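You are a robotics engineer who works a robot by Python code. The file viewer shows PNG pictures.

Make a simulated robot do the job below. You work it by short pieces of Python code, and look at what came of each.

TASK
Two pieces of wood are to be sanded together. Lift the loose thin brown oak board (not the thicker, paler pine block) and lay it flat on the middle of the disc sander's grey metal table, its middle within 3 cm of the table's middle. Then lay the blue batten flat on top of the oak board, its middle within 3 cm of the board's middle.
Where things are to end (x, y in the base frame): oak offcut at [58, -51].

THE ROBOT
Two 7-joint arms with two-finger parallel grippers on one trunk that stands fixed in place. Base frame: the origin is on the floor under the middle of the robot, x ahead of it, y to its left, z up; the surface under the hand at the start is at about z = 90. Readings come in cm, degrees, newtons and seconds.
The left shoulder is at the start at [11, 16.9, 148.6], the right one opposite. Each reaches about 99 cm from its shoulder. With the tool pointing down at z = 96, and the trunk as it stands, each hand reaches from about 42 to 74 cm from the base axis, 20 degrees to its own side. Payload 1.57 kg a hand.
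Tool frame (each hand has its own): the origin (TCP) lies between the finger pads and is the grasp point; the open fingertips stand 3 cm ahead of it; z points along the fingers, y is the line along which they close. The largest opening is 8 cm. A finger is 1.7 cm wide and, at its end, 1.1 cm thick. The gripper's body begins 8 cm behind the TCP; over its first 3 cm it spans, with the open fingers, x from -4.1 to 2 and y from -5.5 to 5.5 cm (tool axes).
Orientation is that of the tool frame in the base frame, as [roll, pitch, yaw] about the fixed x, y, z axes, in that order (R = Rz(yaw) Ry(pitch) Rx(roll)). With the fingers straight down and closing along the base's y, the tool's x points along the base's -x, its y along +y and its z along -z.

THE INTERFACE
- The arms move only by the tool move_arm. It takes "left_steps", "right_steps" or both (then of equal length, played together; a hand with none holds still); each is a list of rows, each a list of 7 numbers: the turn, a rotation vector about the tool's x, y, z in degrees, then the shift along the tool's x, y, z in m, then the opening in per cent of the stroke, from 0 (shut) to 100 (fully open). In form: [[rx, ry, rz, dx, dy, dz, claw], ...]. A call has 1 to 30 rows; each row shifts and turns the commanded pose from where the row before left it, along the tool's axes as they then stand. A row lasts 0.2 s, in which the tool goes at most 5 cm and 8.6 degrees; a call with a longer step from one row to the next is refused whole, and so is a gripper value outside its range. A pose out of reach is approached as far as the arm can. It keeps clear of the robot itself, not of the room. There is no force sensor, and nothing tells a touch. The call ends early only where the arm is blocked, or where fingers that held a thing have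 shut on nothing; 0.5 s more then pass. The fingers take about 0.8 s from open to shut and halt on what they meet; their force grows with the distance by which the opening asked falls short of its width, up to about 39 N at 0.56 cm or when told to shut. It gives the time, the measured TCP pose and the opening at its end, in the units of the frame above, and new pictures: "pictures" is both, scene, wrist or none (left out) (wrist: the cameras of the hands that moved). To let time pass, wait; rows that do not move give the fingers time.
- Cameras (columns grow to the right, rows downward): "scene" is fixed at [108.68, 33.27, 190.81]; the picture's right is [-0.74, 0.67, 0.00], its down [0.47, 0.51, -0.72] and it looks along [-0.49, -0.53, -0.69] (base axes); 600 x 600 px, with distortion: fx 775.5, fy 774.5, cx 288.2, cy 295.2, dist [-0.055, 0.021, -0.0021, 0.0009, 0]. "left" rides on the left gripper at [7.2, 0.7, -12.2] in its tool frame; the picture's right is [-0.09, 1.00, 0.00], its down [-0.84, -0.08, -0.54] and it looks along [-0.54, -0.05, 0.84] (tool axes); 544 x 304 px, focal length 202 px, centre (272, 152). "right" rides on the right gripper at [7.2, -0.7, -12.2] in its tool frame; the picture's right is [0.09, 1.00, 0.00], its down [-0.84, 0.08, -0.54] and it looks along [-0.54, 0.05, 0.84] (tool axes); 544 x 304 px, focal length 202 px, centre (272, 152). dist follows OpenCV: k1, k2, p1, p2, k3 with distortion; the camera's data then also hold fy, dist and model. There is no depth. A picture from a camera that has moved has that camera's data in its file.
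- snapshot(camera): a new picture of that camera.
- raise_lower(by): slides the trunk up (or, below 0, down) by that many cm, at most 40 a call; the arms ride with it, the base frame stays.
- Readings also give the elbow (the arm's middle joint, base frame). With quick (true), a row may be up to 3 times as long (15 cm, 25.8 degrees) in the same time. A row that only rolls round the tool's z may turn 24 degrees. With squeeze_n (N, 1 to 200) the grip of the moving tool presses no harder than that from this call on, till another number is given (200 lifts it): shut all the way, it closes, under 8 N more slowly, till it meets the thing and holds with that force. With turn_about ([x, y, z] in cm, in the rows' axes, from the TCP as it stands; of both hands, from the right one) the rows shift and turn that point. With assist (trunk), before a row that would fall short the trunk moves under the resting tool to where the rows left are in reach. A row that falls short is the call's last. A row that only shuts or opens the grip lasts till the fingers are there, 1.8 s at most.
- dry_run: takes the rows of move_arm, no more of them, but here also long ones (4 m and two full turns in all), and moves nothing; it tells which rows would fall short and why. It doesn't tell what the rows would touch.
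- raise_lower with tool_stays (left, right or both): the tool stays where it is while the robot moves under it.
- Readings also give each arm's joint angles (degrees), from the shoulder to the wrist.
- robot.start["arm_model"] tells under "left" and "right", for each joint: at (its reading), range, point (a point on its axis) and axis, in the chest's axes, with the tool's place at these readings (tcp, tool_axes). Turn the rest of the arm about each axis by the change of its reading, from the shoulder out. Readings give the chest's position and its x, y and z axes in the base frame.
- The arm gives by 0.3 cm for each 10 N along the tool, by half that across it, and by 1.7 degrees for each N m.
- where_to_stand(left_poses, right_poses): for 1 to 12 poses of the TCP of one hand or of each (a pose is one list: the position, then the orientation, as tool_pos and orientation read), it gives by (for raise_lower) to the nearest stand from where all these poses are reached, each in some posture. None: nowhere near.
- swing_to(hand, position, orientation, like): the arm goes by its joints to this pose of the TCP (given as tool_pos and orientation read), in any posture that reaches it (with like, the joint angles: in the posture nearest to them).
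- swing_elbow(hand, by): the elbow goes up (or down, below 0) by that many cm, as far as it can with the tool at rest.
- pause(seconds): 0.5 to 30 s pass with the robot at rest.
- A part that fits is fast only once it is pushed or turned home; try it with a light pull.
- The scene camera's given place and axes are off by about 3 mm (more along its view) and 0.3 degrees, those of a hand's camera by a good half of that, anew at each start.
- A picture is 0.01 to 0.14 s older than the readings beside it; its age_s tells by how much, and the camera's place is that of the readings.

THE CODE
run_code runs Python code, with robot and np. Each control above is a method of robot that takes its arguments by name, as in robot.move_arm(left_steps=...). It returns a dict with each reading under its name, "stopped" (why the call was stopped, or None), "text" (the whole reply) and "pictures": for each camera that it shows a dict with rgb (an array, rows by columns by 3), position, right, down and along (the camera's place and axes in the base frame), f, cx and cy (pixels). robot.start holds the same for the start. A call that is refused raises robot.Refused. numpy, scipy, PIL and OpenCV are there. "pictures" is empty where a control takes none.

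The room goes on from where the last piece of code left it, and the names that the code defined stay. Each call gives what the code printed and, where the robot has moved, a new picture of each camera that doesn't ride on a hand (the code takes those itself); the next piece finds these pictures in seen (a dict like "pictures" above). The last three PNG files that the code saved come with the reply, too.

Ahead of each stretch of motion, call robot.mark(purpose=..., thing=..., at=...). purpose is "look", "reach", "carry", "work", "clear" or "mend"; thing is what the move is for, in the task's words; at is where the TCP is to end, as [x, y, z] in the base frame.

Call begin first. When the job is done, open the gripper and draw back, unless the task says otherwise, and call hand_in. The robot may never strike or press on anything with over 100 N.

Request:
begin()

```text
The code runs in /workdir/runs/start0.
time: 0.0
left_tool_pos: [59.26, -4.81, 122.15]
left_orientation: [180.0, -0.1, 180.0]
left_gripper_width: 7.99
left_joint angles: [29.6, 37.0, -33.2, 5.4, 21.9, -39.5, 46.2]
left_elbow: [45.49, 8.97, 144.09]
right_tool_pos: [45.84, -56.73, 122.04]
right_orientation: [180.0, 0.0, -180.0]
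right_gripper_width: 7.99
right_joint angles: [102.9, 37.0, -33.1, 5.4, 22.0, -39.5, -27.2]
right_elbow: [28.64, -47.95, 144.04]
trunk travel left (down, up): [-79.9, 9.1]
chest position: [0.3, -0.13, 139.99]
chest axes: [[1.0, 0.0004, -0.0026], [-0.0004, 1.0, 0.0014], [0.0026, -0.0014, 1.0]]
at 0 s; pictures: scene
```

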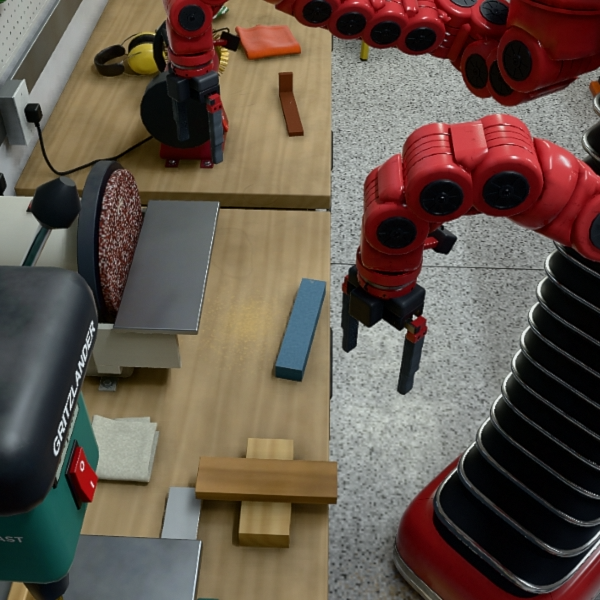

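```python
from PIL import Image
import cv2, json
print(robot.start['text'])
print({k:v for k,v in robot.start.items() if k not in('pictures','text')})
P={}
for c in ['scene','left','right']:
    r=robot.snapshot(camera=c)
    p=r['pictures'][c];P[c]=p
    print(c,{k:v for k,v in p.items() if k!='rgb'})
    im=Image.fromarray(p['rgb']); im=im.resize((im.width*2,im.height*2),Image.LANCZOS); im.save(c+'0.png')
```

```text
time: 0.0
left_tool_pos: [59.26, -4.81, 122.15]
left_orientation: [180.0, -0.1, 180.0]
left_gripper_width: 7.99
left_joint angles: [29.6, 37.0, -33.2, 5.4, 21.9, -39.5, 46.2]
left_elbow: [45.49, 8.97, 144.09]
right_tool_pos: [45.84, -56.73, 122.04]
right_orientation: [180.0, 0.0, -180.0]
right_gripper_width: 7.99
right_joint angles: [102.9, 37.0, -33.1, 5.4, 22.0, -39.5, -27.2]
right_elbow: [28.64, -47.95, 144.04]
trunk travel left (down, up): [-79.9, 9.1]
chest position: [0.3, -0.13, 139.99]
chest axes: [[1.0, 0.0004, -0.0026], [-0.0004, 1.0, 0.0014], [0.0026, -0.0014, 1.0]]
{'stopped': None, 'time': 0.0, 'left_tool_pos': [59.26, -4.81, 122.15], 'left_orientation': [180.0, -0.1, 180.0], 'left_gripper_width': 7.99, 'left_joint angles': [29.6, 37.0, -33.2, 5.4, 21.9, -39.5, 46.2], 'left_elbow': [45.49, 8.97, 144.09], 'right_tool_pos': [45.84, -56.73, 122.04], 'right_orientation': [180.0, 0.0, -180.0], 'right_gripper_width': 7.99, 'right_joint angles': [102.9, 37.0, -33.1, 5.4, 22.0, -39.5, -27.2], 'right_elbow': [28.64, -47.95, 144.04], 'trunk travel left (down, up)': [-79.9, 9.1], 'chest position': [0.3, -0.13, 139.99], 'chest axes': [[1.0, 0.0004, -0.0026], [-0.0004, 1.0, 0.0014], [0.0026, -0.0014, 1.0]], 'arm_model': {'left': {'at': [29.64, 37.01, -33.19, 5.43, 21.94, -39.51, 46.19], 'range': [[-141.0, 141.0], [-24.0, 37.0], [-36.0, 36.0], [-17.0, 37.0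], [-164.0, 164.0], [-39.0, 39.0], [-172.0, 172.0]], 'point': [[10.61, 17.15, 8.56], [18.47, 21.58, -6.11], [28.6, 23.73, -2.29], [45.22, 9.3, 4.06], [48.71, 5.66, 6.83], [58.49, -4.52, 3.96], [58.51, -4.54, -2.04]], 'axis': [[-0.0026, 0.0014, 1.0], [1.4836, -2.6075, 0.0077], [-0.6285, -0.3521, 1.8658], [-2.1771, -3.0868, -1.3158], [-0.6064, 0.6329, -0.4814], [-2.1644, -2.0773, -0.0047], [-0.004, 0.0019, 1.0]], 'slides': [False, False, False, False, False, False, False], 'tcp': [58.57, -4.57, -17.54], 'tool_axes': [[-1.0, -0.0003, -0.004], [-0.0003, 1.0, -0.0019], [0.004, -0.0019, -1.0]]}, 'right': {'at': [102.92, 36.99, -33.13, 5.42, 21.96, -39.51, -27.2], 'range': [[-141.0, 141.0], [-24.0, 37.0], [-36.0, 36.0], [-17.0, 37.0], [-164.0, 164.0], [-39.0, 39.0], [-172.0, 172.0]], 'point': [[10.61, -16.72, 8.61], [8.63, -25.51, -6.07], [9.48, -35.84, -2.27], [28.05, -47.65, 4.09], [32.54, -49.96, 6.87], [45.1, -56.41, 4.0], [45.12, -56.42, -2.0]], 'axis': [[0.0026, -0.0014, -1.0], [-2.924, 0.6708, -0.0087], [-0.1552, -0.7006, -1.8668], [-2.3373, -2.9704, 1.3091], [0.7793, -0.4009, 0.4816], [-1.3718, -2.668, -0.0014], [0.0042, -0.0017, -1.0]], 'slides': [False, False, False, False, False, False, False], 'tcp': [45.19, -56.45, -17.5], 'tool_axes': [[-1.0, 0.0003, -0.0042], [0.0003, 1.0, -0.0017], [0.0042, -0.0017, -1.0]]}}}
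scene {'position': array([108.68,  33.27, 190.81]), 'right': array([-0.7382,  0.6746,  0.    ]), 'down': array([ 0.468 ,  0.5121, -0.7202]), 'along': array([-0.4858, -0.5317, -0.6938]), 'f': 775.5, 'cx': 288.2, 'cy': 295.2, 'fy': 774.5, 'dist': array([-0.055 ,  0.021 , -0.0021,  0.0009,  0.    ]), 'model': 'radial', 'age_s': 0.099}
left {'position': array([ 52.21,  -4.2 , 134.15]), 'right': array([0.0917, 0.9958, 0.0026]), 'down': array([ 0.8378, -0.0786,  0.5404]), 'along': array([ 0.5383, -0.0474, -0.8414]), 'f': 201.5, 'cx': 272.0, 'cy': 152.0, 'age_s': 0.103}
right {'position': array([ 38.64, -57.45, 134.18]), 'right': array([-9.240e-02,  9.957e-01,  6.000e-04]), 'down': array([0.8373, 0.0773, 0.5414]), 'along': array([ 0.539 ,  0.0505, -0.8408]), 'f': 201.5, 'cx': 272.0, 'cy': 152.0, 'age_s': 0.096}
at 0 s; pictures: scene0.png, left0.png, right0.png
```

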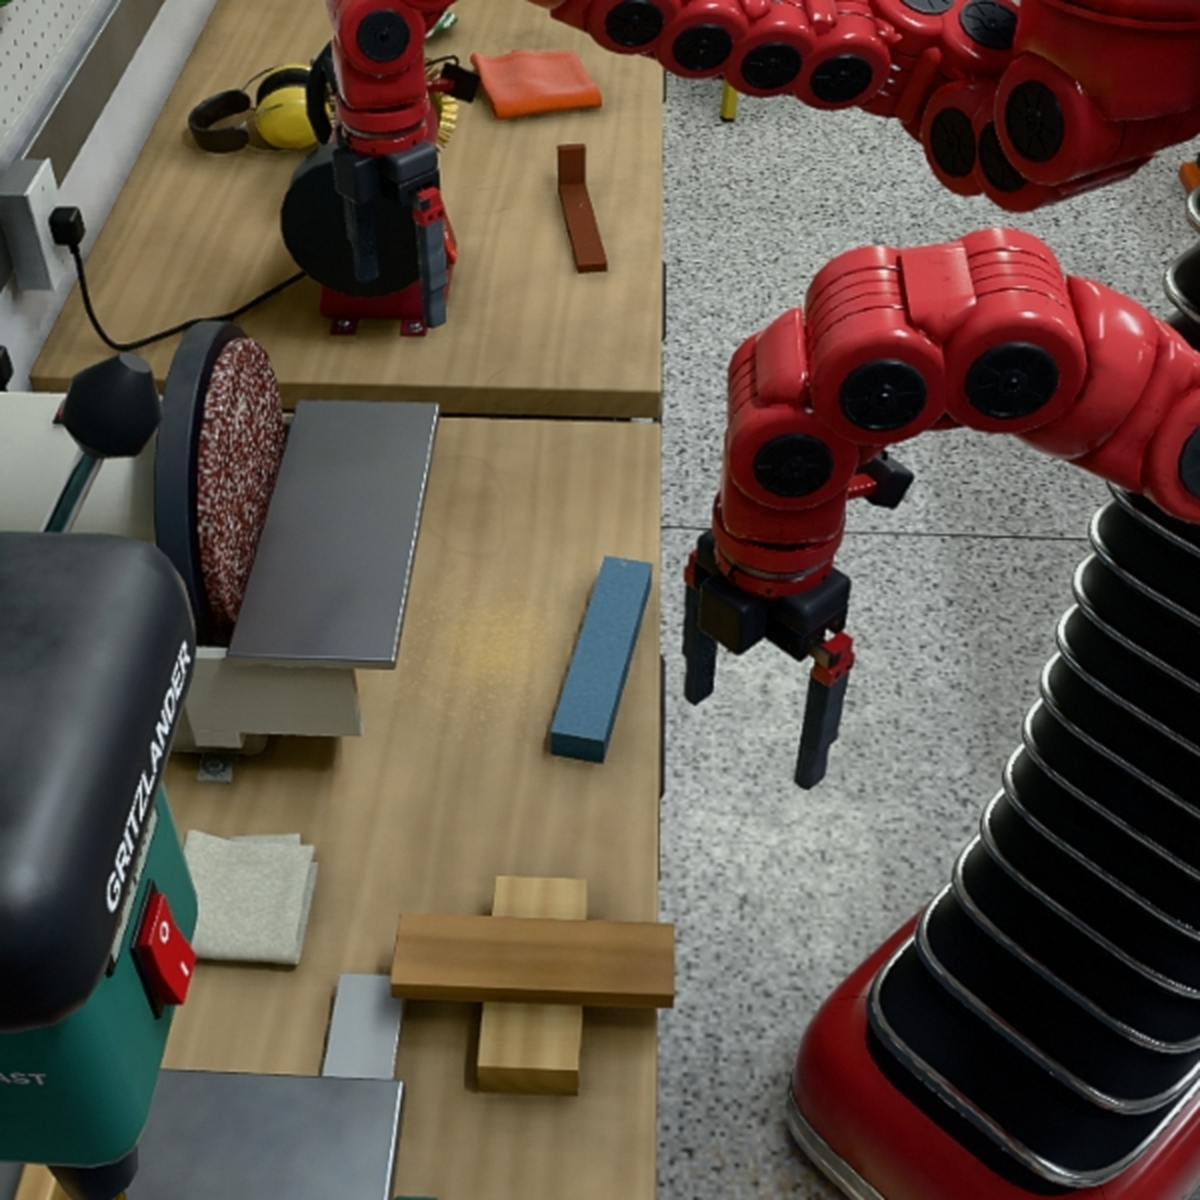

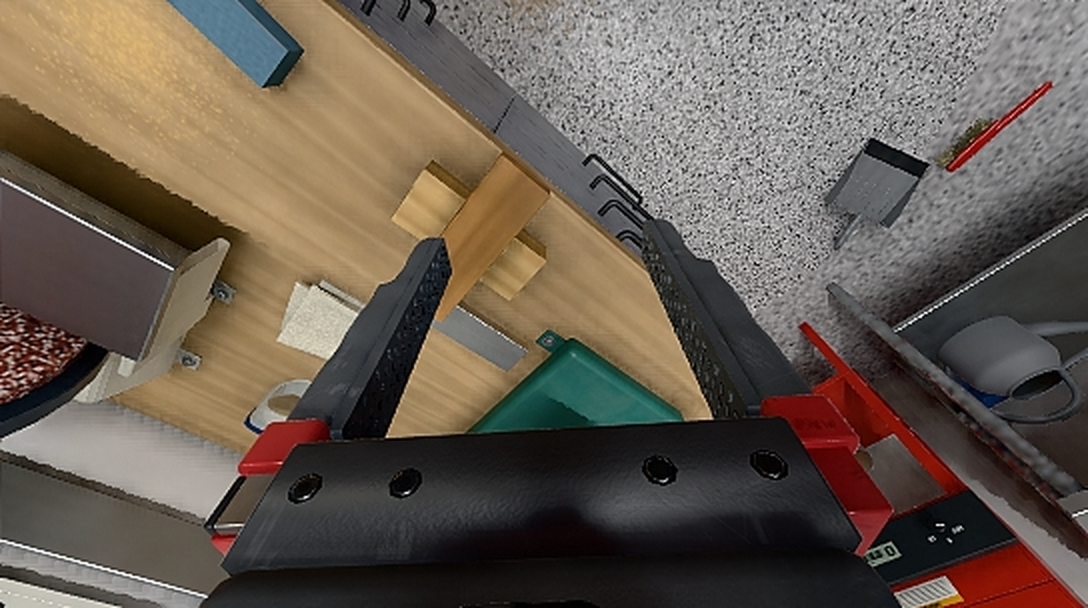

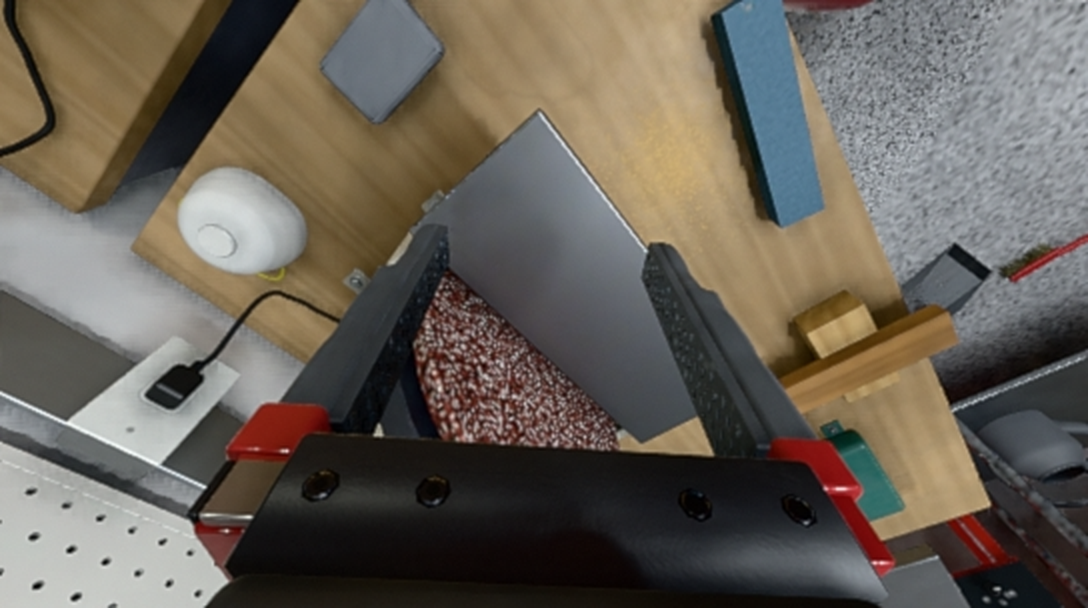

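```python
def ray(p,uv):
    u,v=uv
    if 'dist' in p:
        K=np.array([[p['f'],0,p['cx']],[0,p['fy'],p['cy']],[0,0,1.]])
        x,y=cv2.undistortPoints(np.array([[[u,v]]],float),K,np.array(p['dist']))[0,0]
    else:
        x,y=(u-p['cx'])/p['f'],(v-p['cy'])/p['f']
    d=x*np.array(p['right'])+y*np.array(p['down'])+np.array(p['along'])
    return np.array(p['position'],float),d/np.linalg.norm(d)
def atz(p,uv,z):
    o,d=ray(p,uv); return o+d*(z-o[2])/d[2]
def tri(*obs):
    A=np.zeros((3,3));b=np.zeros(3);rs=[]
    for p,uv in obs:
        o,d=ray(p,uv);M=np.eye(3)-np.outer(d,d);A+=M;b+=M@o;rs.append((o,M))
    X=np.linalg.solve(A,b)
    return X.round(2),[round(float(np.linalg.norm(M@(X-o))),2) for o,M in rs]
def proj(p,X):
    X=np.atleast_2d(np.array(X,float))-p['position']
    c=np.stack([X@p['right'],X@p['down'],X@p['along']],1)
    K=np.array([[p['f'],0,p['cx']],[0,p.get('fy',p['f']),p['cy']],[0,0,1.]])
    return cv2.projectPoints(c,np.zeros(3),np.zeros(3),K,np.array(p.get('dist',np.zeros(5))))[0][:,0]
from PIL import ImageDraw
def crop(p,box,s,name,lines=None):
    x0,y0,x1,y1=box
    im=Image.fromarray(p['rgb']).crop(box).resize(((x1-x0)*s,(y1-y0)*s),Image.BICUBIC)
    d=ImageDraw.Draw(im)
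    for x in range((x0+9)//10*10,x1,10):
        X=(x-x0+.5)*s; d.line([X,0,X,8],fill='yellow'); d.text((X+2,8),str(x),fill='yellow')
    for y in range((y0+9)//10*10,y1,10):
        Y=(y-y0+.5)*s; d.line([0,Y,8,Y],fill='yellow'); d.text((10,Y-5),str(y),fill='yellow')
    for L in lines or []:
        q=(proj(p,L)-[x0,y0]+.5)*s
        d.line([tuple(a) for a in q],fill='lime',width=1)
    im.save(name)
crop(P['scene'],(180,425,350,560),7,'a.png')
crop(P['left'],(180,60,300,180),9,'b.png')
crop(P['right'],(370,125,500,220),9,'c.png')
```

```text
at 0 s; pictures: a.png, b.png, c.png
```

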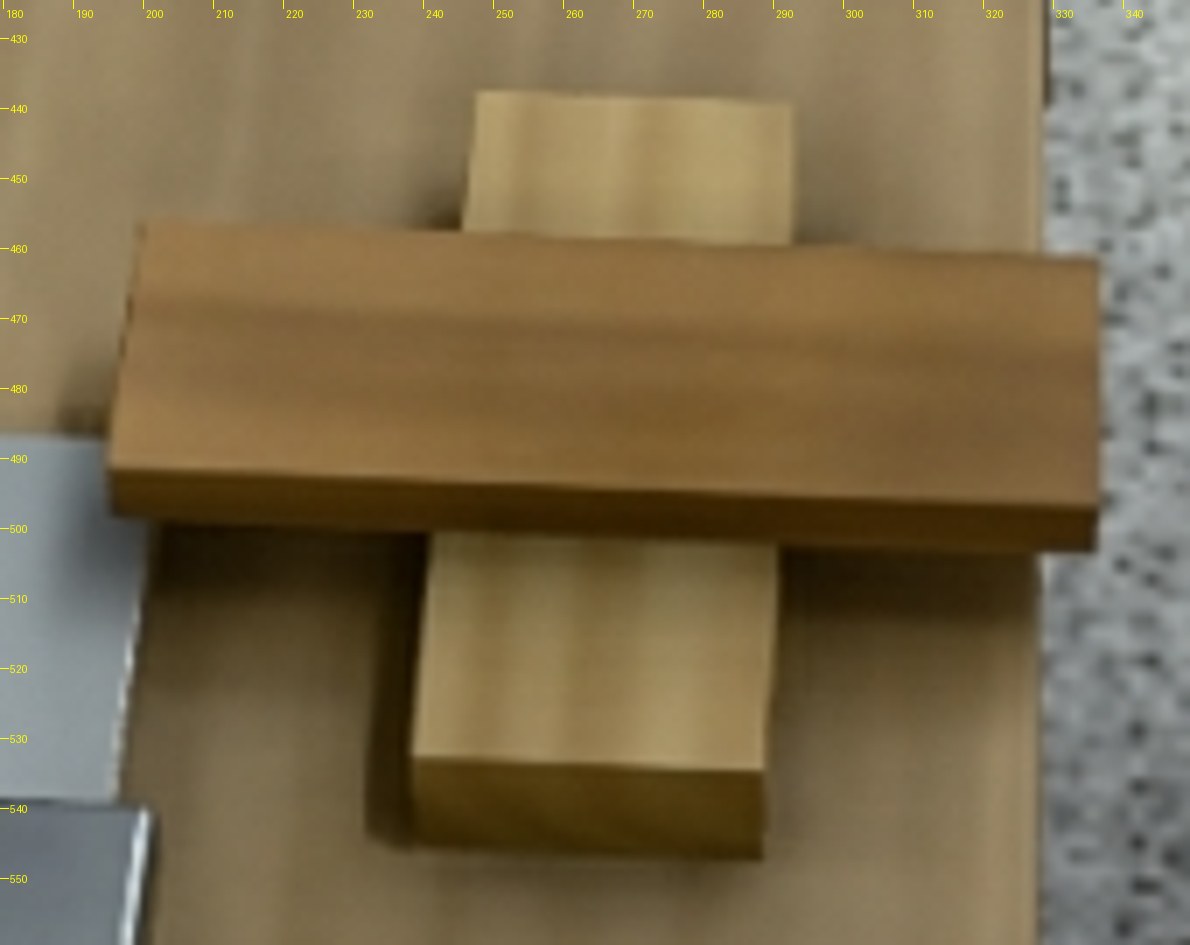

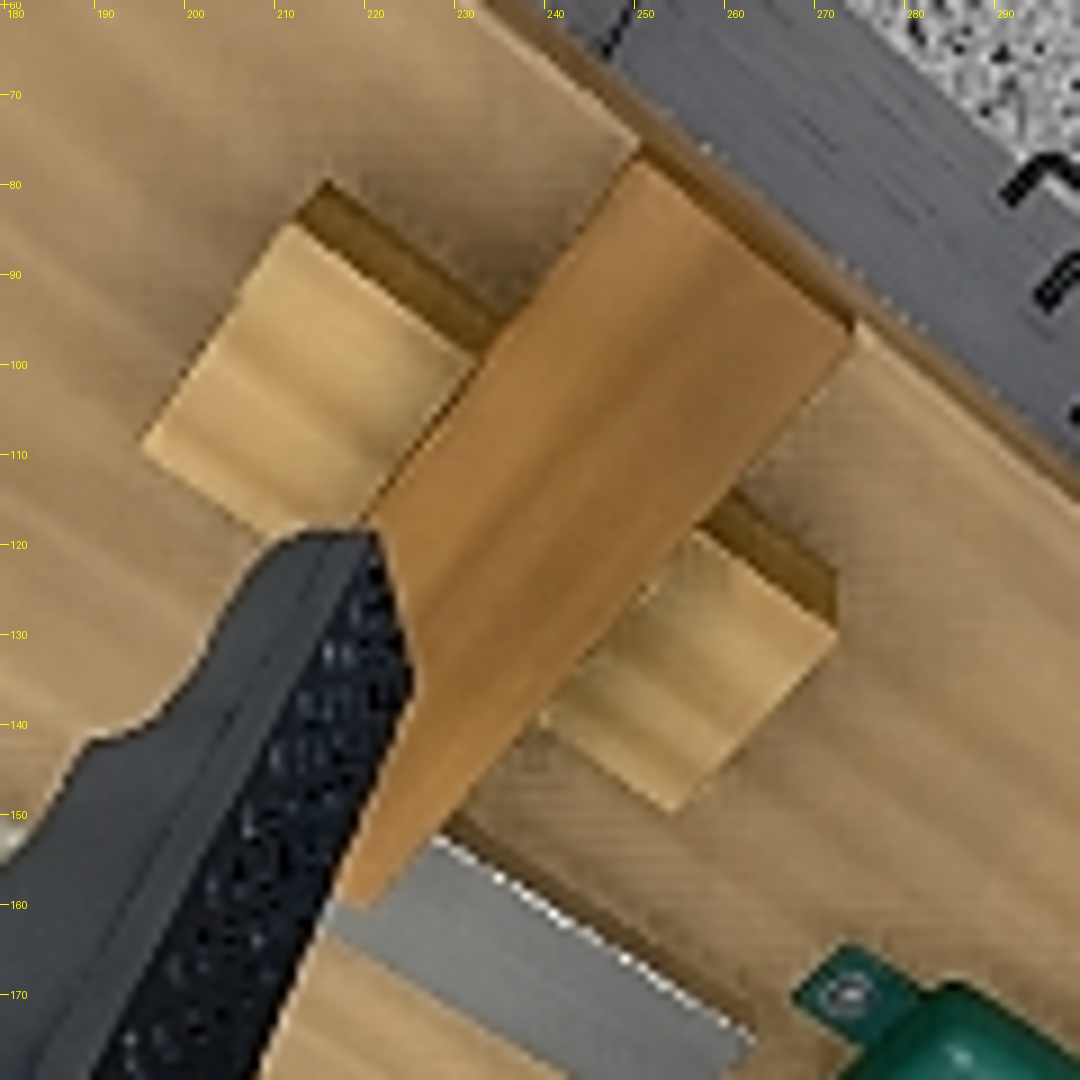

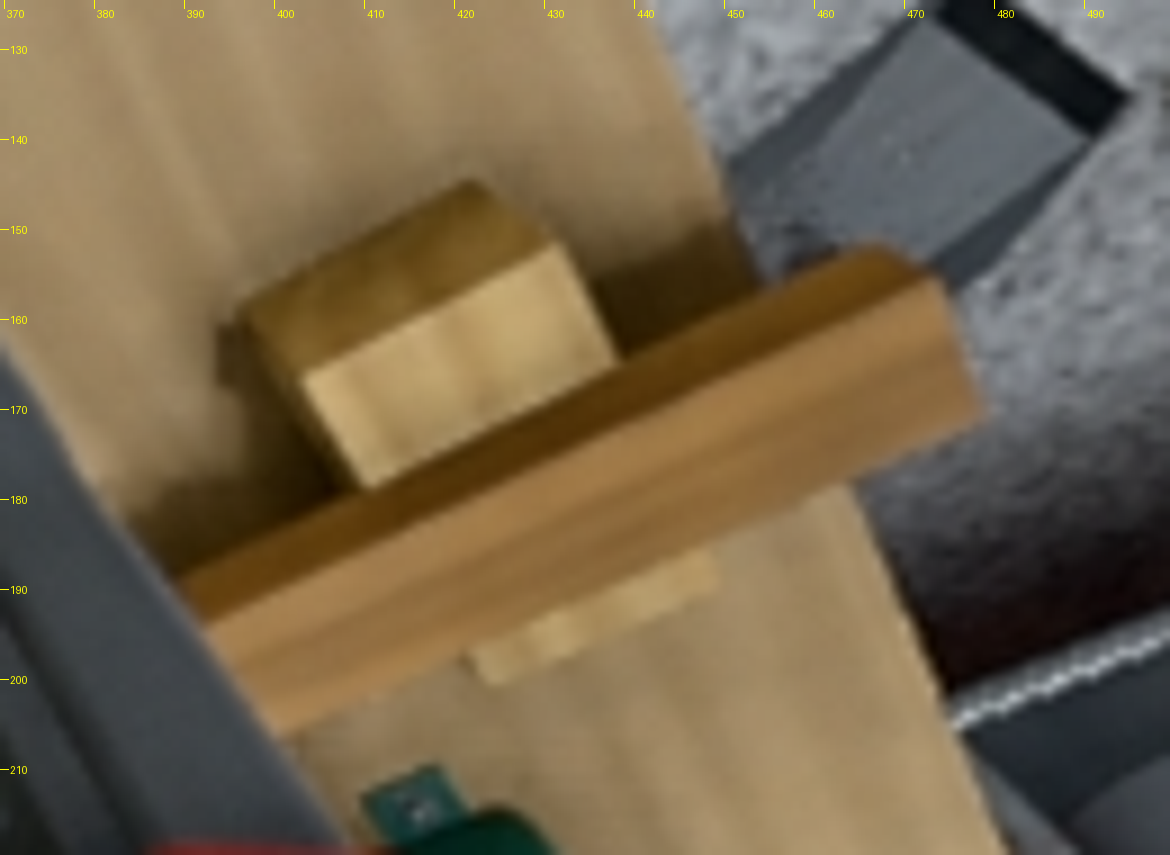

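```python
S,L,R=P['scene'],P['left'],P['right']
print('oak top A',tri((S,(336.7,461.5)),(L,(250.3,77.3)),(R,(473.5,155.5))))
print('oak top B',tri((S,(336.5,497)),(L,(274.6,96.5)),(R,(479.3,170.3))))
print('oak top C',tri((S,(195,491.2)),(L,(220,161))))
print('pine',tri((S,(292.9,439.3)),(L,(211.8,84.3)),(R,(431.2,151.3))))
print('pine',tri((S,(247.6,437.5)),(L,(195.2,109)),(R,(403,166.5))))
print('pine',tri((S,(238.6,532.6)),(L,(254.2,150)),(R,(424,201))))
print('pine',tri((S,(288.6,534.6)),(L,(272.7,130)),(R,(450,190))))
print('pine bottom',tri((L,(215.7,79.3)),(R,(422,144.3))))
print('pine bottom',tri((L,(272.4,123)),(S,(288.5,547.3))))
crop(S,(260,265,345,390),8,'a.png')
crop(L,(70,0,170,60),10,'b.png')
crop(R,(340,0,430,125),8,'c.png')
```

```text
oak top A (array([60.22, -8.97, 95.68]), [0.27, 0.14, 0.21])
oak top B (array([64.24, -4.83, 95.59]), [0.36, 0.12, 0.28])
oak top C (array([ 78.49, -19.03,  95.35]), [0.22, 0.22])
pine (array([ 61.25, -17.1 ,  93.53]), [0.38, 0.26, 0.25])
pine (array([ 66.09, -21.91,  93.55]), [0.44, 0.31, 0.17])
pine (array([ 77.29, -10.72,  93.63]), [0.35, 0.12, 0.25])
pine (array([72.44, -5.87, 93.71]), [0.31, 0.15, 0.19])
pine bottom (array([ 61.18, -16.88,  89.9 ]), [0.0, 0.0])
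pine bottom (array([72.49, -6.03, 89.76]), [0.2, 0.2])
at 0 s; pictures: a.png, b.png, c.png
```

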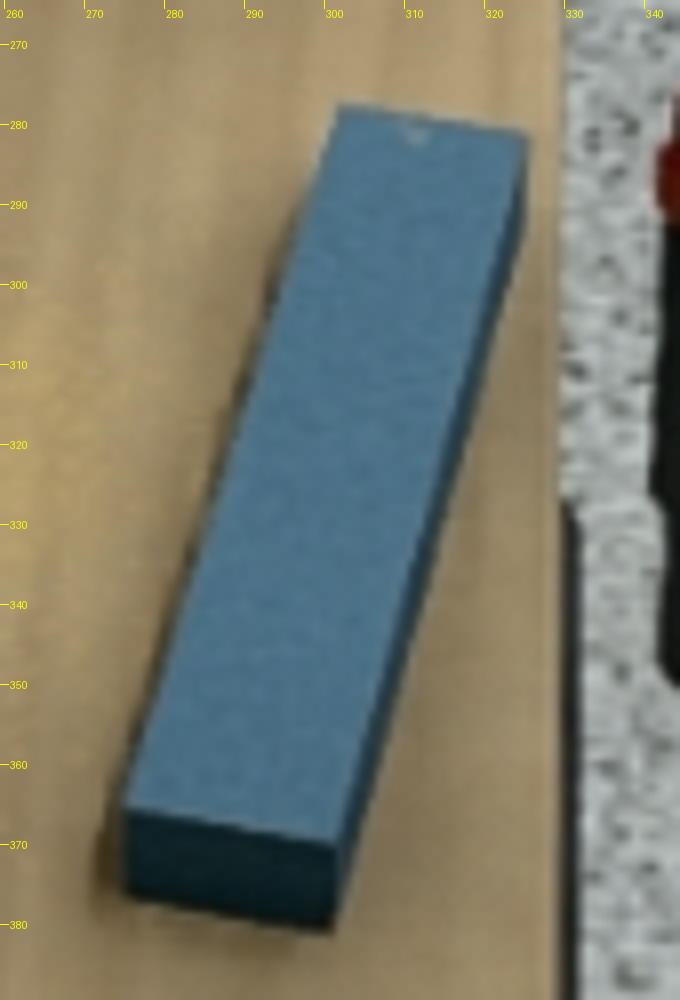

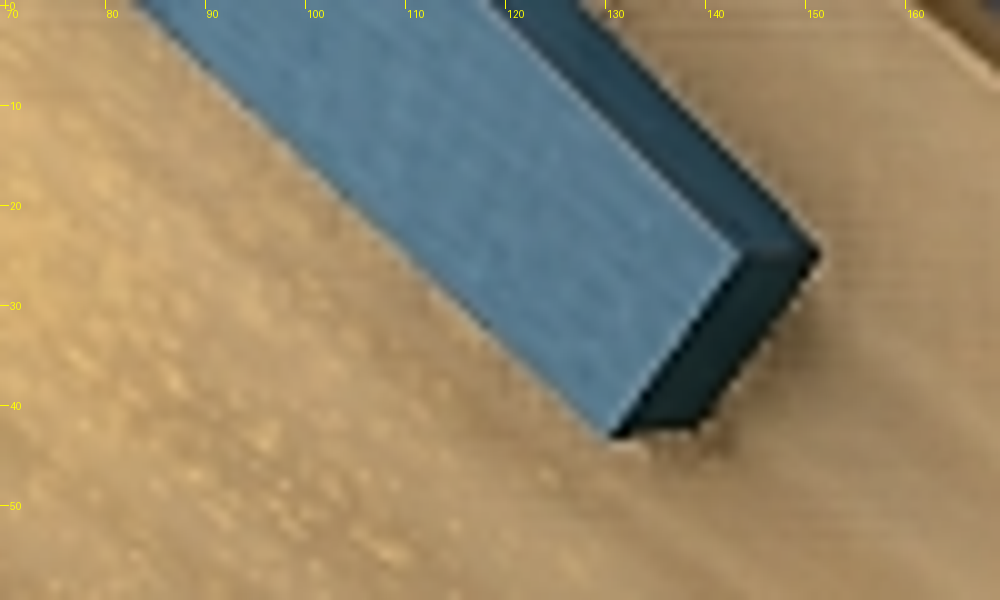

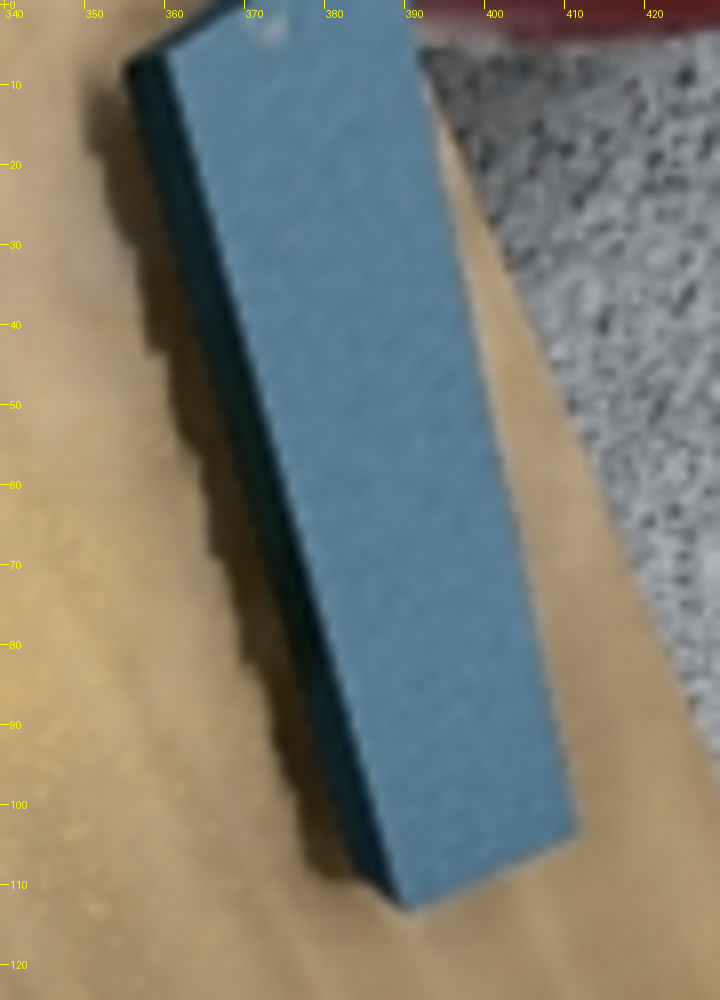

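```python
crop(S,(60,150,240,380),5,'a.png')
crop(L,(0,60,130,220),7,'b.png')
crop(R,(190,40,370,240),6,'c.png')
```

```text
at 0 s; pictures: a.png, b.png, c.png
```

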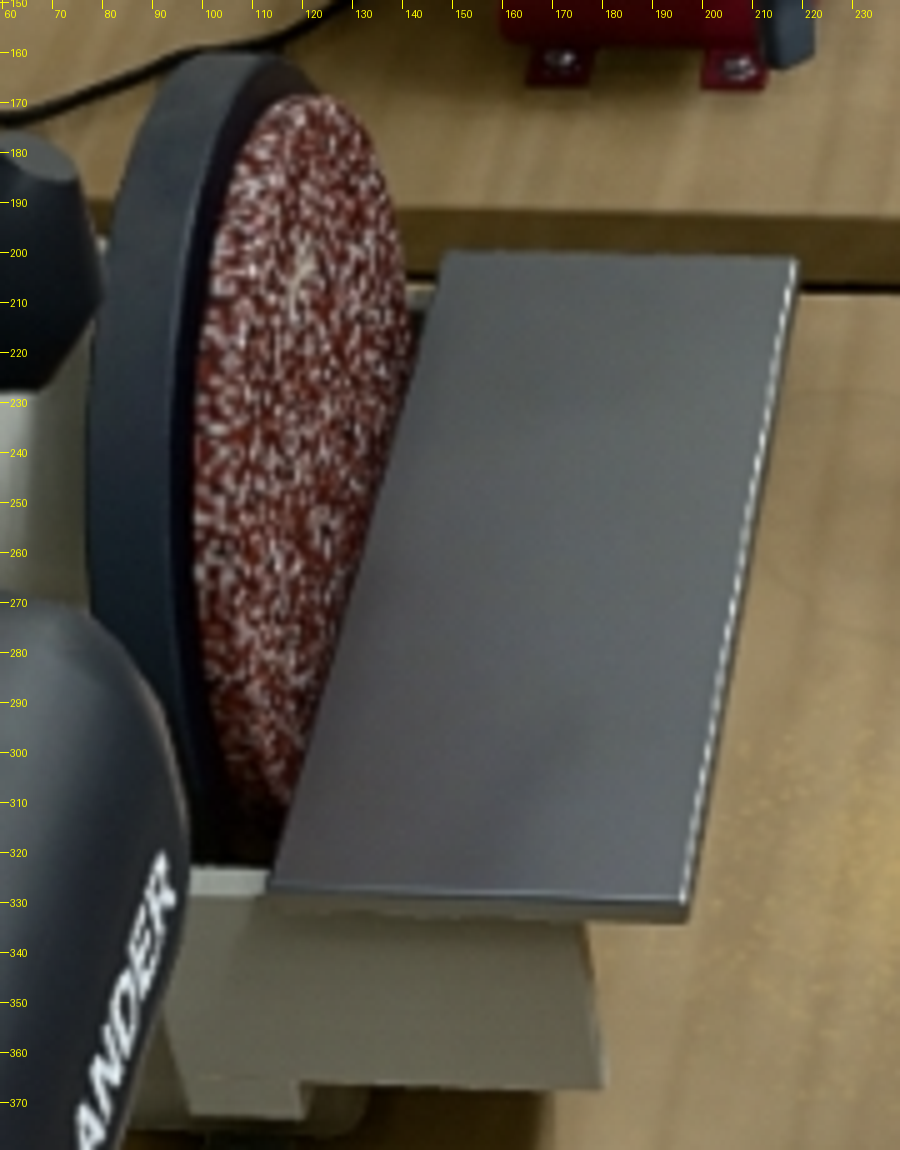

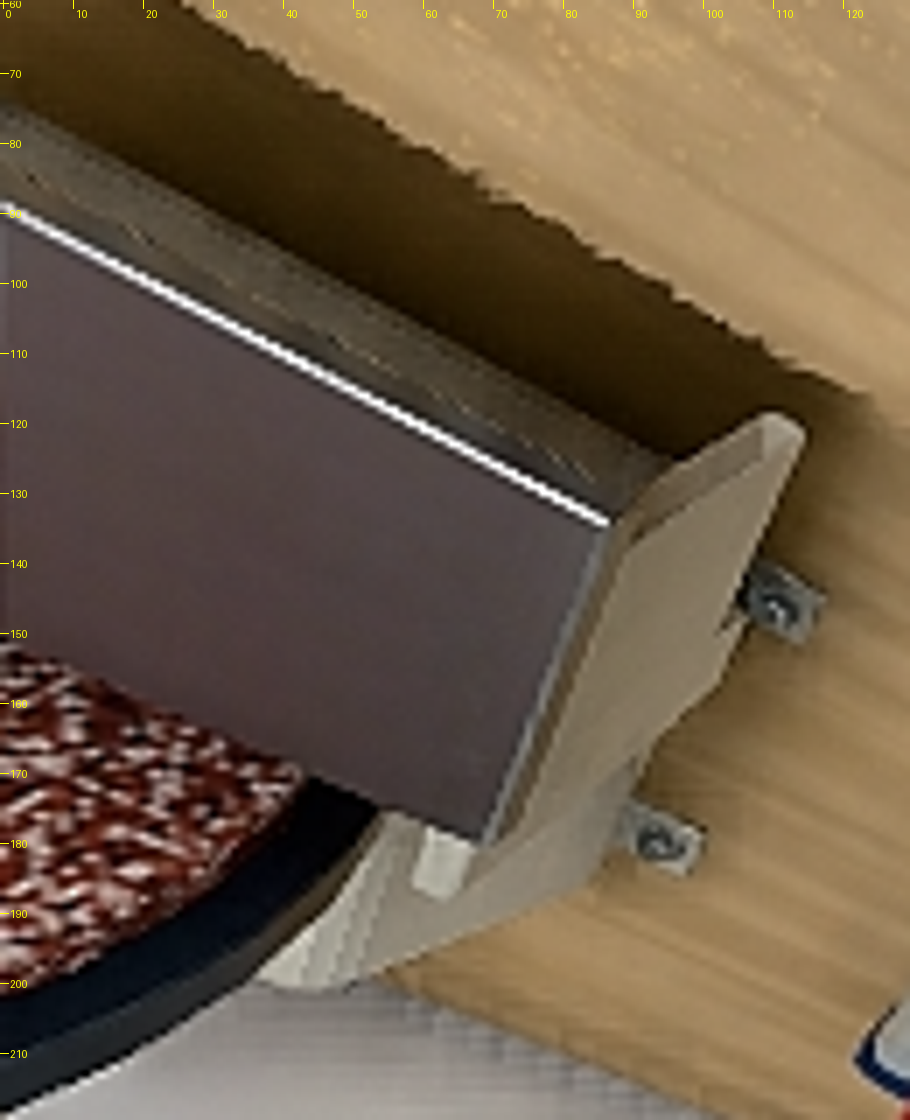

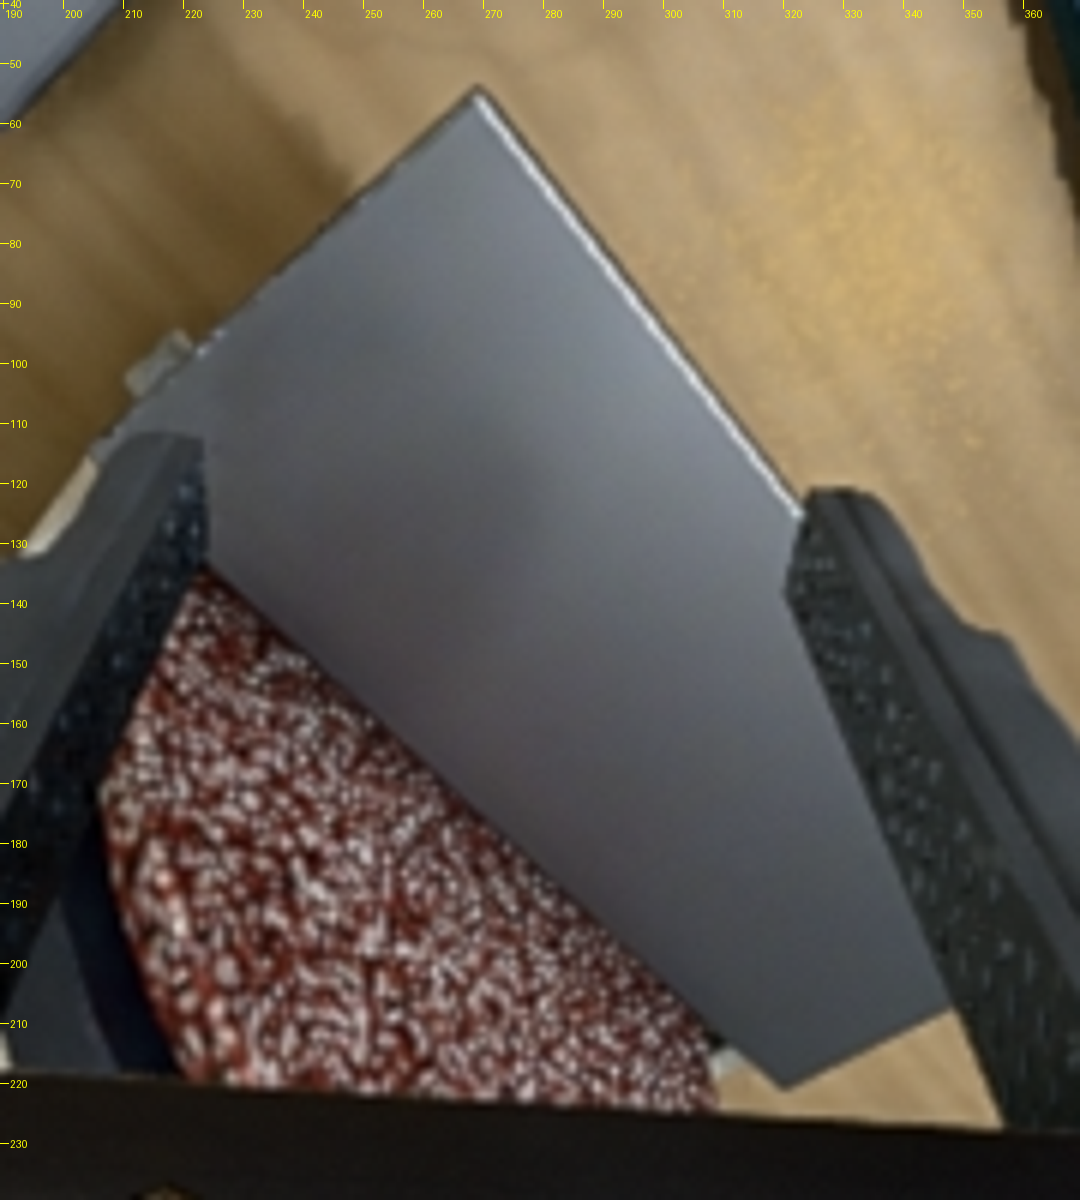

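```python
print('batten',tri((S,(301.5,370.2)),(L,(143.7,24.8)),(R,(412.2,103.3))))
print('batten',tri((S,(275,365.3)),(L,(130,43.3)),(R,(390.3,114))))
print('batten',tri((S,(301.8,277.2)),(R,(360,5.8))))
print('batten bot',tri((S,(301.2,381.3)),(L,(151.7,24.7))))
print('batten bot',tri((S,(275,376.6)),(L,(139,42.3))))
print('table',tri((S,(197,330)),(L,(87,134.5))))
print('table',tri((S,(113,327.3)),(L,(69,180)),(R,(320.5,221.3))))
print('table',tri((S,(219,201)),(R,(269.2,54.3))))
for z in (103,104,105):
    print(z,[atz(S,u,z).round(1) for u in [(197,330),(113,327.3),(148,199.5),(219,201)]])
for z in (92.5,93):
    print(z,[atz(S,u,z).round(1) for u in [(301.5,370.2),(275,365.3),(301.8,277.2),(325.6,281)]])
print([atz(S,u,95.6).round(1) for u in [(336.7,461.5),(336.5,497),(195,491.2),(200,456)]])
```

```text
batten (array([ 50.45, -26.66,  92.77]), [0.44, 0.34, 0.22])
batten (array([ 53.05, -30.34,  92.86]), [0.44, 0.36, 0.12])
batten (array([ 35.14, -43.29,  93.28]), [0.13, 0.13])
batten bot (array([ 50.55, -26.73,  89.9 ]), [0.36, 0.36])
batten bot (array([ 53.09, -30.5 ,  89.76]), [0.4, 0.4])
table (array([ 64.5 , -35.37, 105.52]), [0.34, 0.34])
table (array([ 73.44, -44.01, 105.79]), [0.53, 0.45, 0.27])
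table (array([ 42.18, -57.61, 106.46]), [0.22, 0.22])
103 [array([ 63. , -37.8, 103. ]), array([ 72.4, -47.2, 103. ]), array([ 49.2, -70.9, 103. ]), array([ 39.6, -61.5, 103. ])]
104 [array([ 63.5, -37. , 104. ]), array([ 72.8, -46.3, 104. ]), array([ 49.8, -69.7, 104. ]), array([ 40.4, -60.4, 104. ])]
105 [array([ 64. , -36.2, 105. ]), array([ 73.2, -45.4, 105. ]), array([ 50.5, -68.5, 105. ]), array([ 41.2, -59.4, 105. ])]
92.5 [array([ 50.3, -27.3,  92.5]), array([ 52.9, -31.1,  92.5]), array([ 34.7, -43.9,  92.5]), array([ 32.1, -40.2,  92.5])]
93 [array([ 50.6, -27. ,  93. ]), array([ 53.2, -30.7,  93. ]), array([ 35.1, -43.6,  93. ]), array([ 32.5, -39.8,  93. ])]
[array([60.3, -9.2, 95.6]), array([64.5, -5.1, 95.6]), array([ 78.6, -19.1,  95.6]), array([ 74.4, -23.4,  95.6])]
at 0 s; pictures: none, as the robot has not moved
```

```python
from scipy.optimize import least_squares
from scipy.spatial.transform import Rotation as Ro
def adj(p,e):
    q=dict(p);M=np.stack([p['right'],p['down'],p['along']],1)
    M2=M@Ro.from_rotvec(np.radians(e[3:])).as_matrix()
    q['position']=p['position']+M@e[:3];q['right'],q['down'],q['along']=M2.T
    return q
def corner(b,i,j,top=1):
    x,y,yaw,l,w,z1,z0=b;a=np.radians(yaw)
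    return np.array([x+i*l/2*np.cos(a)-j*w/2*np.sin(a),y+i*l/2*np.sin(a)+j*w/2*np.cos(a),z1 if top else z0])
obs=[('oak',-1,-1,1,dict(S=(336.7,461.5),L=(250.3,77.3),R=(473.5,155.5))),
('oak',-1,1,1,dict(S=(336.5,497),L=(274.6,96.5),R=(479.3,170.3))),
('oak',1,1,1,dict(S=(195,491.2),L=(220,161))),
('oak',1,-1,1,dict(S=(200,456))),
('oak',-1,1,0,dict(S=(336.2,503.5))),('oak',1,1,0,dict(S=(195.6,498.2))),('oak',-1,-1,0,dict(R=(467,151))),
('pine',-1,1,1,dict(S=(292.9,439.3),L=(211.8,84.3),R=(431.2,151.3))),
('pine',-1,-1,1,dict(S=(247.6,437.5),L=(195.2,109),R=(403,166.5))),
('pine',1,-1,1,dict(S=(238.6,532.6),L=(254.2,150),R=(424,201))),
('pine',1,1,1,dict(S=(288.6,534.6),L=(272.7,130),R=(450,190))),
('pine',-1,1,0,dict(L=(215.7,79.3),R=(422,144.3))),
('pine',1,1,0,dict(L=(272.4,123),S=(288.5,547.3))),
('bat',1,1,1,dict(S=(301.5,370.2),L=(143.7,24.8),R=(412.2,103.3))),
('bat',1,-1,1,dict(S=(275,365.3),L=(130,43.3),R=(390.3,114))),
('bat',-1,-1,1,dict(S=(301.8,277.2),R=(360,5.8))),
('bat',-1,1,1,dict(S=(325.6,281))),
('bat',1,1,0,dict(S=(301.2,381.3),L=(151.7,24.7))),
('bat',1,-1,0,dict(S=(275,376.6),L=(139,42.3))),
('bat',-1,-1,0,dict(R=(354.7,8))),
('tab',1,1,1,dict(S=(197,330),L=(87,134.5))),
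('tab',1,-1,1,dict(S=(113,327.3),L=(69,180),R=(320.5,221.3))),
('tab',-1,1,1,dict(S=(219,201),R=(269.2,54.3))),
('tab',-1,-1,1,dict(S=(148,199.5)))]
def unpack(v):
    zb=v[42]
    B=dict(oak=[*v[18:24],v[29]],pine=[*v[24:30],zb],bat=[*v[30:36],zb],tab=[*v[36:42],v[41]-1.2])
    C=dict(S=adj(S,v[:6]),L=adj(L,v[6:12]),R=adj(R,v[12:18]))
    return B,C
sig=np.array([.3,.3,.5,.3,.3,.3]+[.17,.17,.25,.2,.2,.2]*2)
def res(v):
    B,C=unpack(v);r=[v[:18]/sig,[(v[42]-90)/.4]]
    for n,i,j,t,o in obs:
        for c,uv in o.items(): r.append((proj(C[c],corner(B[n],i,j,t))[0]-uv)/.5)
    return np.concatenate(r)
v0=np.array([0]*18+[69.4,-14,-45,20,6,95.6, 69.3,-14,45,16,7,93.6, 42.8,-35,36,22,4.5,93, 58,-51,45,32,13,105.8, 90.])
f=least_squares(res,v0);B,C=unpack(f.x);V=f.x
np.set_printoptions(suppress=True,precision=2,linewidth=160)
print(f.cost,f.x[:18].reshape(3,6));print(f.fun)
sd=np.sqrt(np.diag(np.linalg.inv(f.jac.T@f.jac)));print(sd[18:42].reshape(4,6))
for n in B:print(n,np.array(B[n]))
# disc outline on plane through table's back edge
tb=B['tab'];a=np.radians(tb[2]);eu=np.array([np.cos(a),np.sin(a),0]);ev=np.array([-np.sin(a),np.cos(a),0]);tc=np.array([tb[0],tb[1],tb[5]])
for uv in [(122,168),(130,172),(137,188),(112,174),(104,193),(99,225),(98,250),(100,275),(106,300)]:
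    o,d=ray(C['S'],uv);t=(-tb[4]/2-.3-(o-tc)@ev)/(d@ev);X=o+t*d;print(uv,round((X-tc)@eu,1),X[2].round(1))
```

```text
15.632464404876155 [[ 0.   -0.04  0.33 -0.25  0.15 -0.02]
 [ 0.04  0.06 -0.23 -0.04  0.05 -0.25]
 [-0.02  0.    0.1   0.07 -0.21  0.13]]
[ 0.01 -0.12  0.66 -0.85  0.49 -0.06  0.25  0.34 -0.9  -0.2   0.23 -1.26 -0.11  0.02  0.39  0.35 -1.04  0.67 -0.89  0.01 -0.02  0.59 -0.82  0.12 -0.35  0.49
 -0.75 -0.31  0.5  -0.54  0.63 -0.53 -0.46  0.07 -0.89 -0.46  0.5  -0.21  0.95  0.61  0.3  -0.69 -0.45  0.   -0.28 -0.57 -0.67  0.79  1.28  0.11 -0.04 -0.73
  0.56  0.41  0.33  0.01 -0.26  0.25 -0.39  0.1   0.03 -0.17 -0.14 -0.    0.16 -0.09 -0.91  0.24  0.52  0.08 -0.23  0.48  0.51 -0.07  0.2   0.21 -0.47 -0.31
 -0.12 -0.21  0.91 -0.17  0.37  0.34  0.56 -0.09 -0.34 -0.33  0.44  0.67  0.89 -0.01 -0.    0.32 -0.4   0.16 -0.23  0.18  0.06 -0.2  -0.06 -0.55 -1.32 -0.24
 -0.16 -0.27 -0.98  0.1  -0.06  0.51  1.67 -0.17 -0.28 -0.57  0.35  0.04 -0.14  0.76 -0.03]
[[0.17 0.16 0.22 0.09 0.06 0.21]
 [0.17 0.16 0.2  0.08 0.05 0.21]
 [0.17 0.15 0.2  0.11 0.05 0.22]
 [0.16 0.16 0.16 0.13 0.08 0.19]]
oak [ 69.4  -13.82 -44.97  19.93   5.82  95.28  93.31]
pine [ 69.4  -13.81  45.05  15.9    6.87  93.31  89.64]
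bat [ 42.81 -34.8   35.16  22.04   4.52  92.53  89.64]
tab [ 57.85 -50.75  45.24  31.8   12.75 105.66 104.46]
(122, 168) -4.1 120.7
(130, 172) -8.1 117.1
(137, 188) -10.7 112.0
(112, 174) 1.5 123.5
(104, 193) 6.8 124.0
(99, 225) 11.6 122.0
(98, 250) 14.2 119.6
(100, 275) 15.6 116.1
(106, 300) 15.5 111.0
at 0 s; pictures: none, as the robot has not moved
```

```python
poses=[[69.4,-13.8,97,180,0,135],[57.2,-50.1,109.2,180,0,-135],[42.8,-34.8,93.6,180,0,-145],[57.2,-50.1,118,180,0,-135]]
for kw in [dict(left_poses=poses[:2]),dict(right_poses=poses)]:
    try: print(robot.where_to_stand(**kw)['text'])
    except Exception as e: print('ERR',e)
def Rof(o): return Ro.from_euler('xyz',o,degrees=True)
def rows_from(p0,R0,pts):
    rows=[];p=np.array(p0,float);Rr=R0
    for q,Rq,g in pts:
        rv=(Rr.inv()*Rq).as_rotvec(degrees=True);d=Rr.inv().apply(np.array(q)-p)/100
        rows.append([*map(float,rv),*map(float,d),float(g)]);p=np.array(q,float);Rr=Rq
    return rows
st=robot.start
D=lambda yaw:Rof([180,0,yaw])
pts=[([60,-25,112],D(150),100),([69.4,-13.8,104],D(135),100),([69.4,-13.8,97],D(135),100),([69.4,-13.8,103],D(135),100),([57,-30,113],D(200),100),([57.2,-50.1,113],D(225),100),([57.2,-50.1,109],D(225),100),([57.2,-50.1,115],D(225),100),([42.8,-34.8,112],D(215),100),([42.8,-34.8,93.6],D(215),100)]
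print(robot.dry_run(right_steps=rows_from(st['right_tool_pos'],Rof(st['right_orientation']),pts))['text'])
crop(S,(320,200,470,410),5,'a.png');crop(S,(130,0,260,180),6,'b.png')
```

```text
by: None
by: 0.0
right hand would fall short: row 1, 2, 3, 4, 5, 6, 9, 10 (row 1: joint 2, 3, 6 at its end (1 is at the shoulder); short by 32.4 cm and 26.0 degrees; another posture of the arm reaches the last pose; with assist the robot looks for a place from which the rows are in reach)
at 0 s; pictures: scene, a.png, b.png
```

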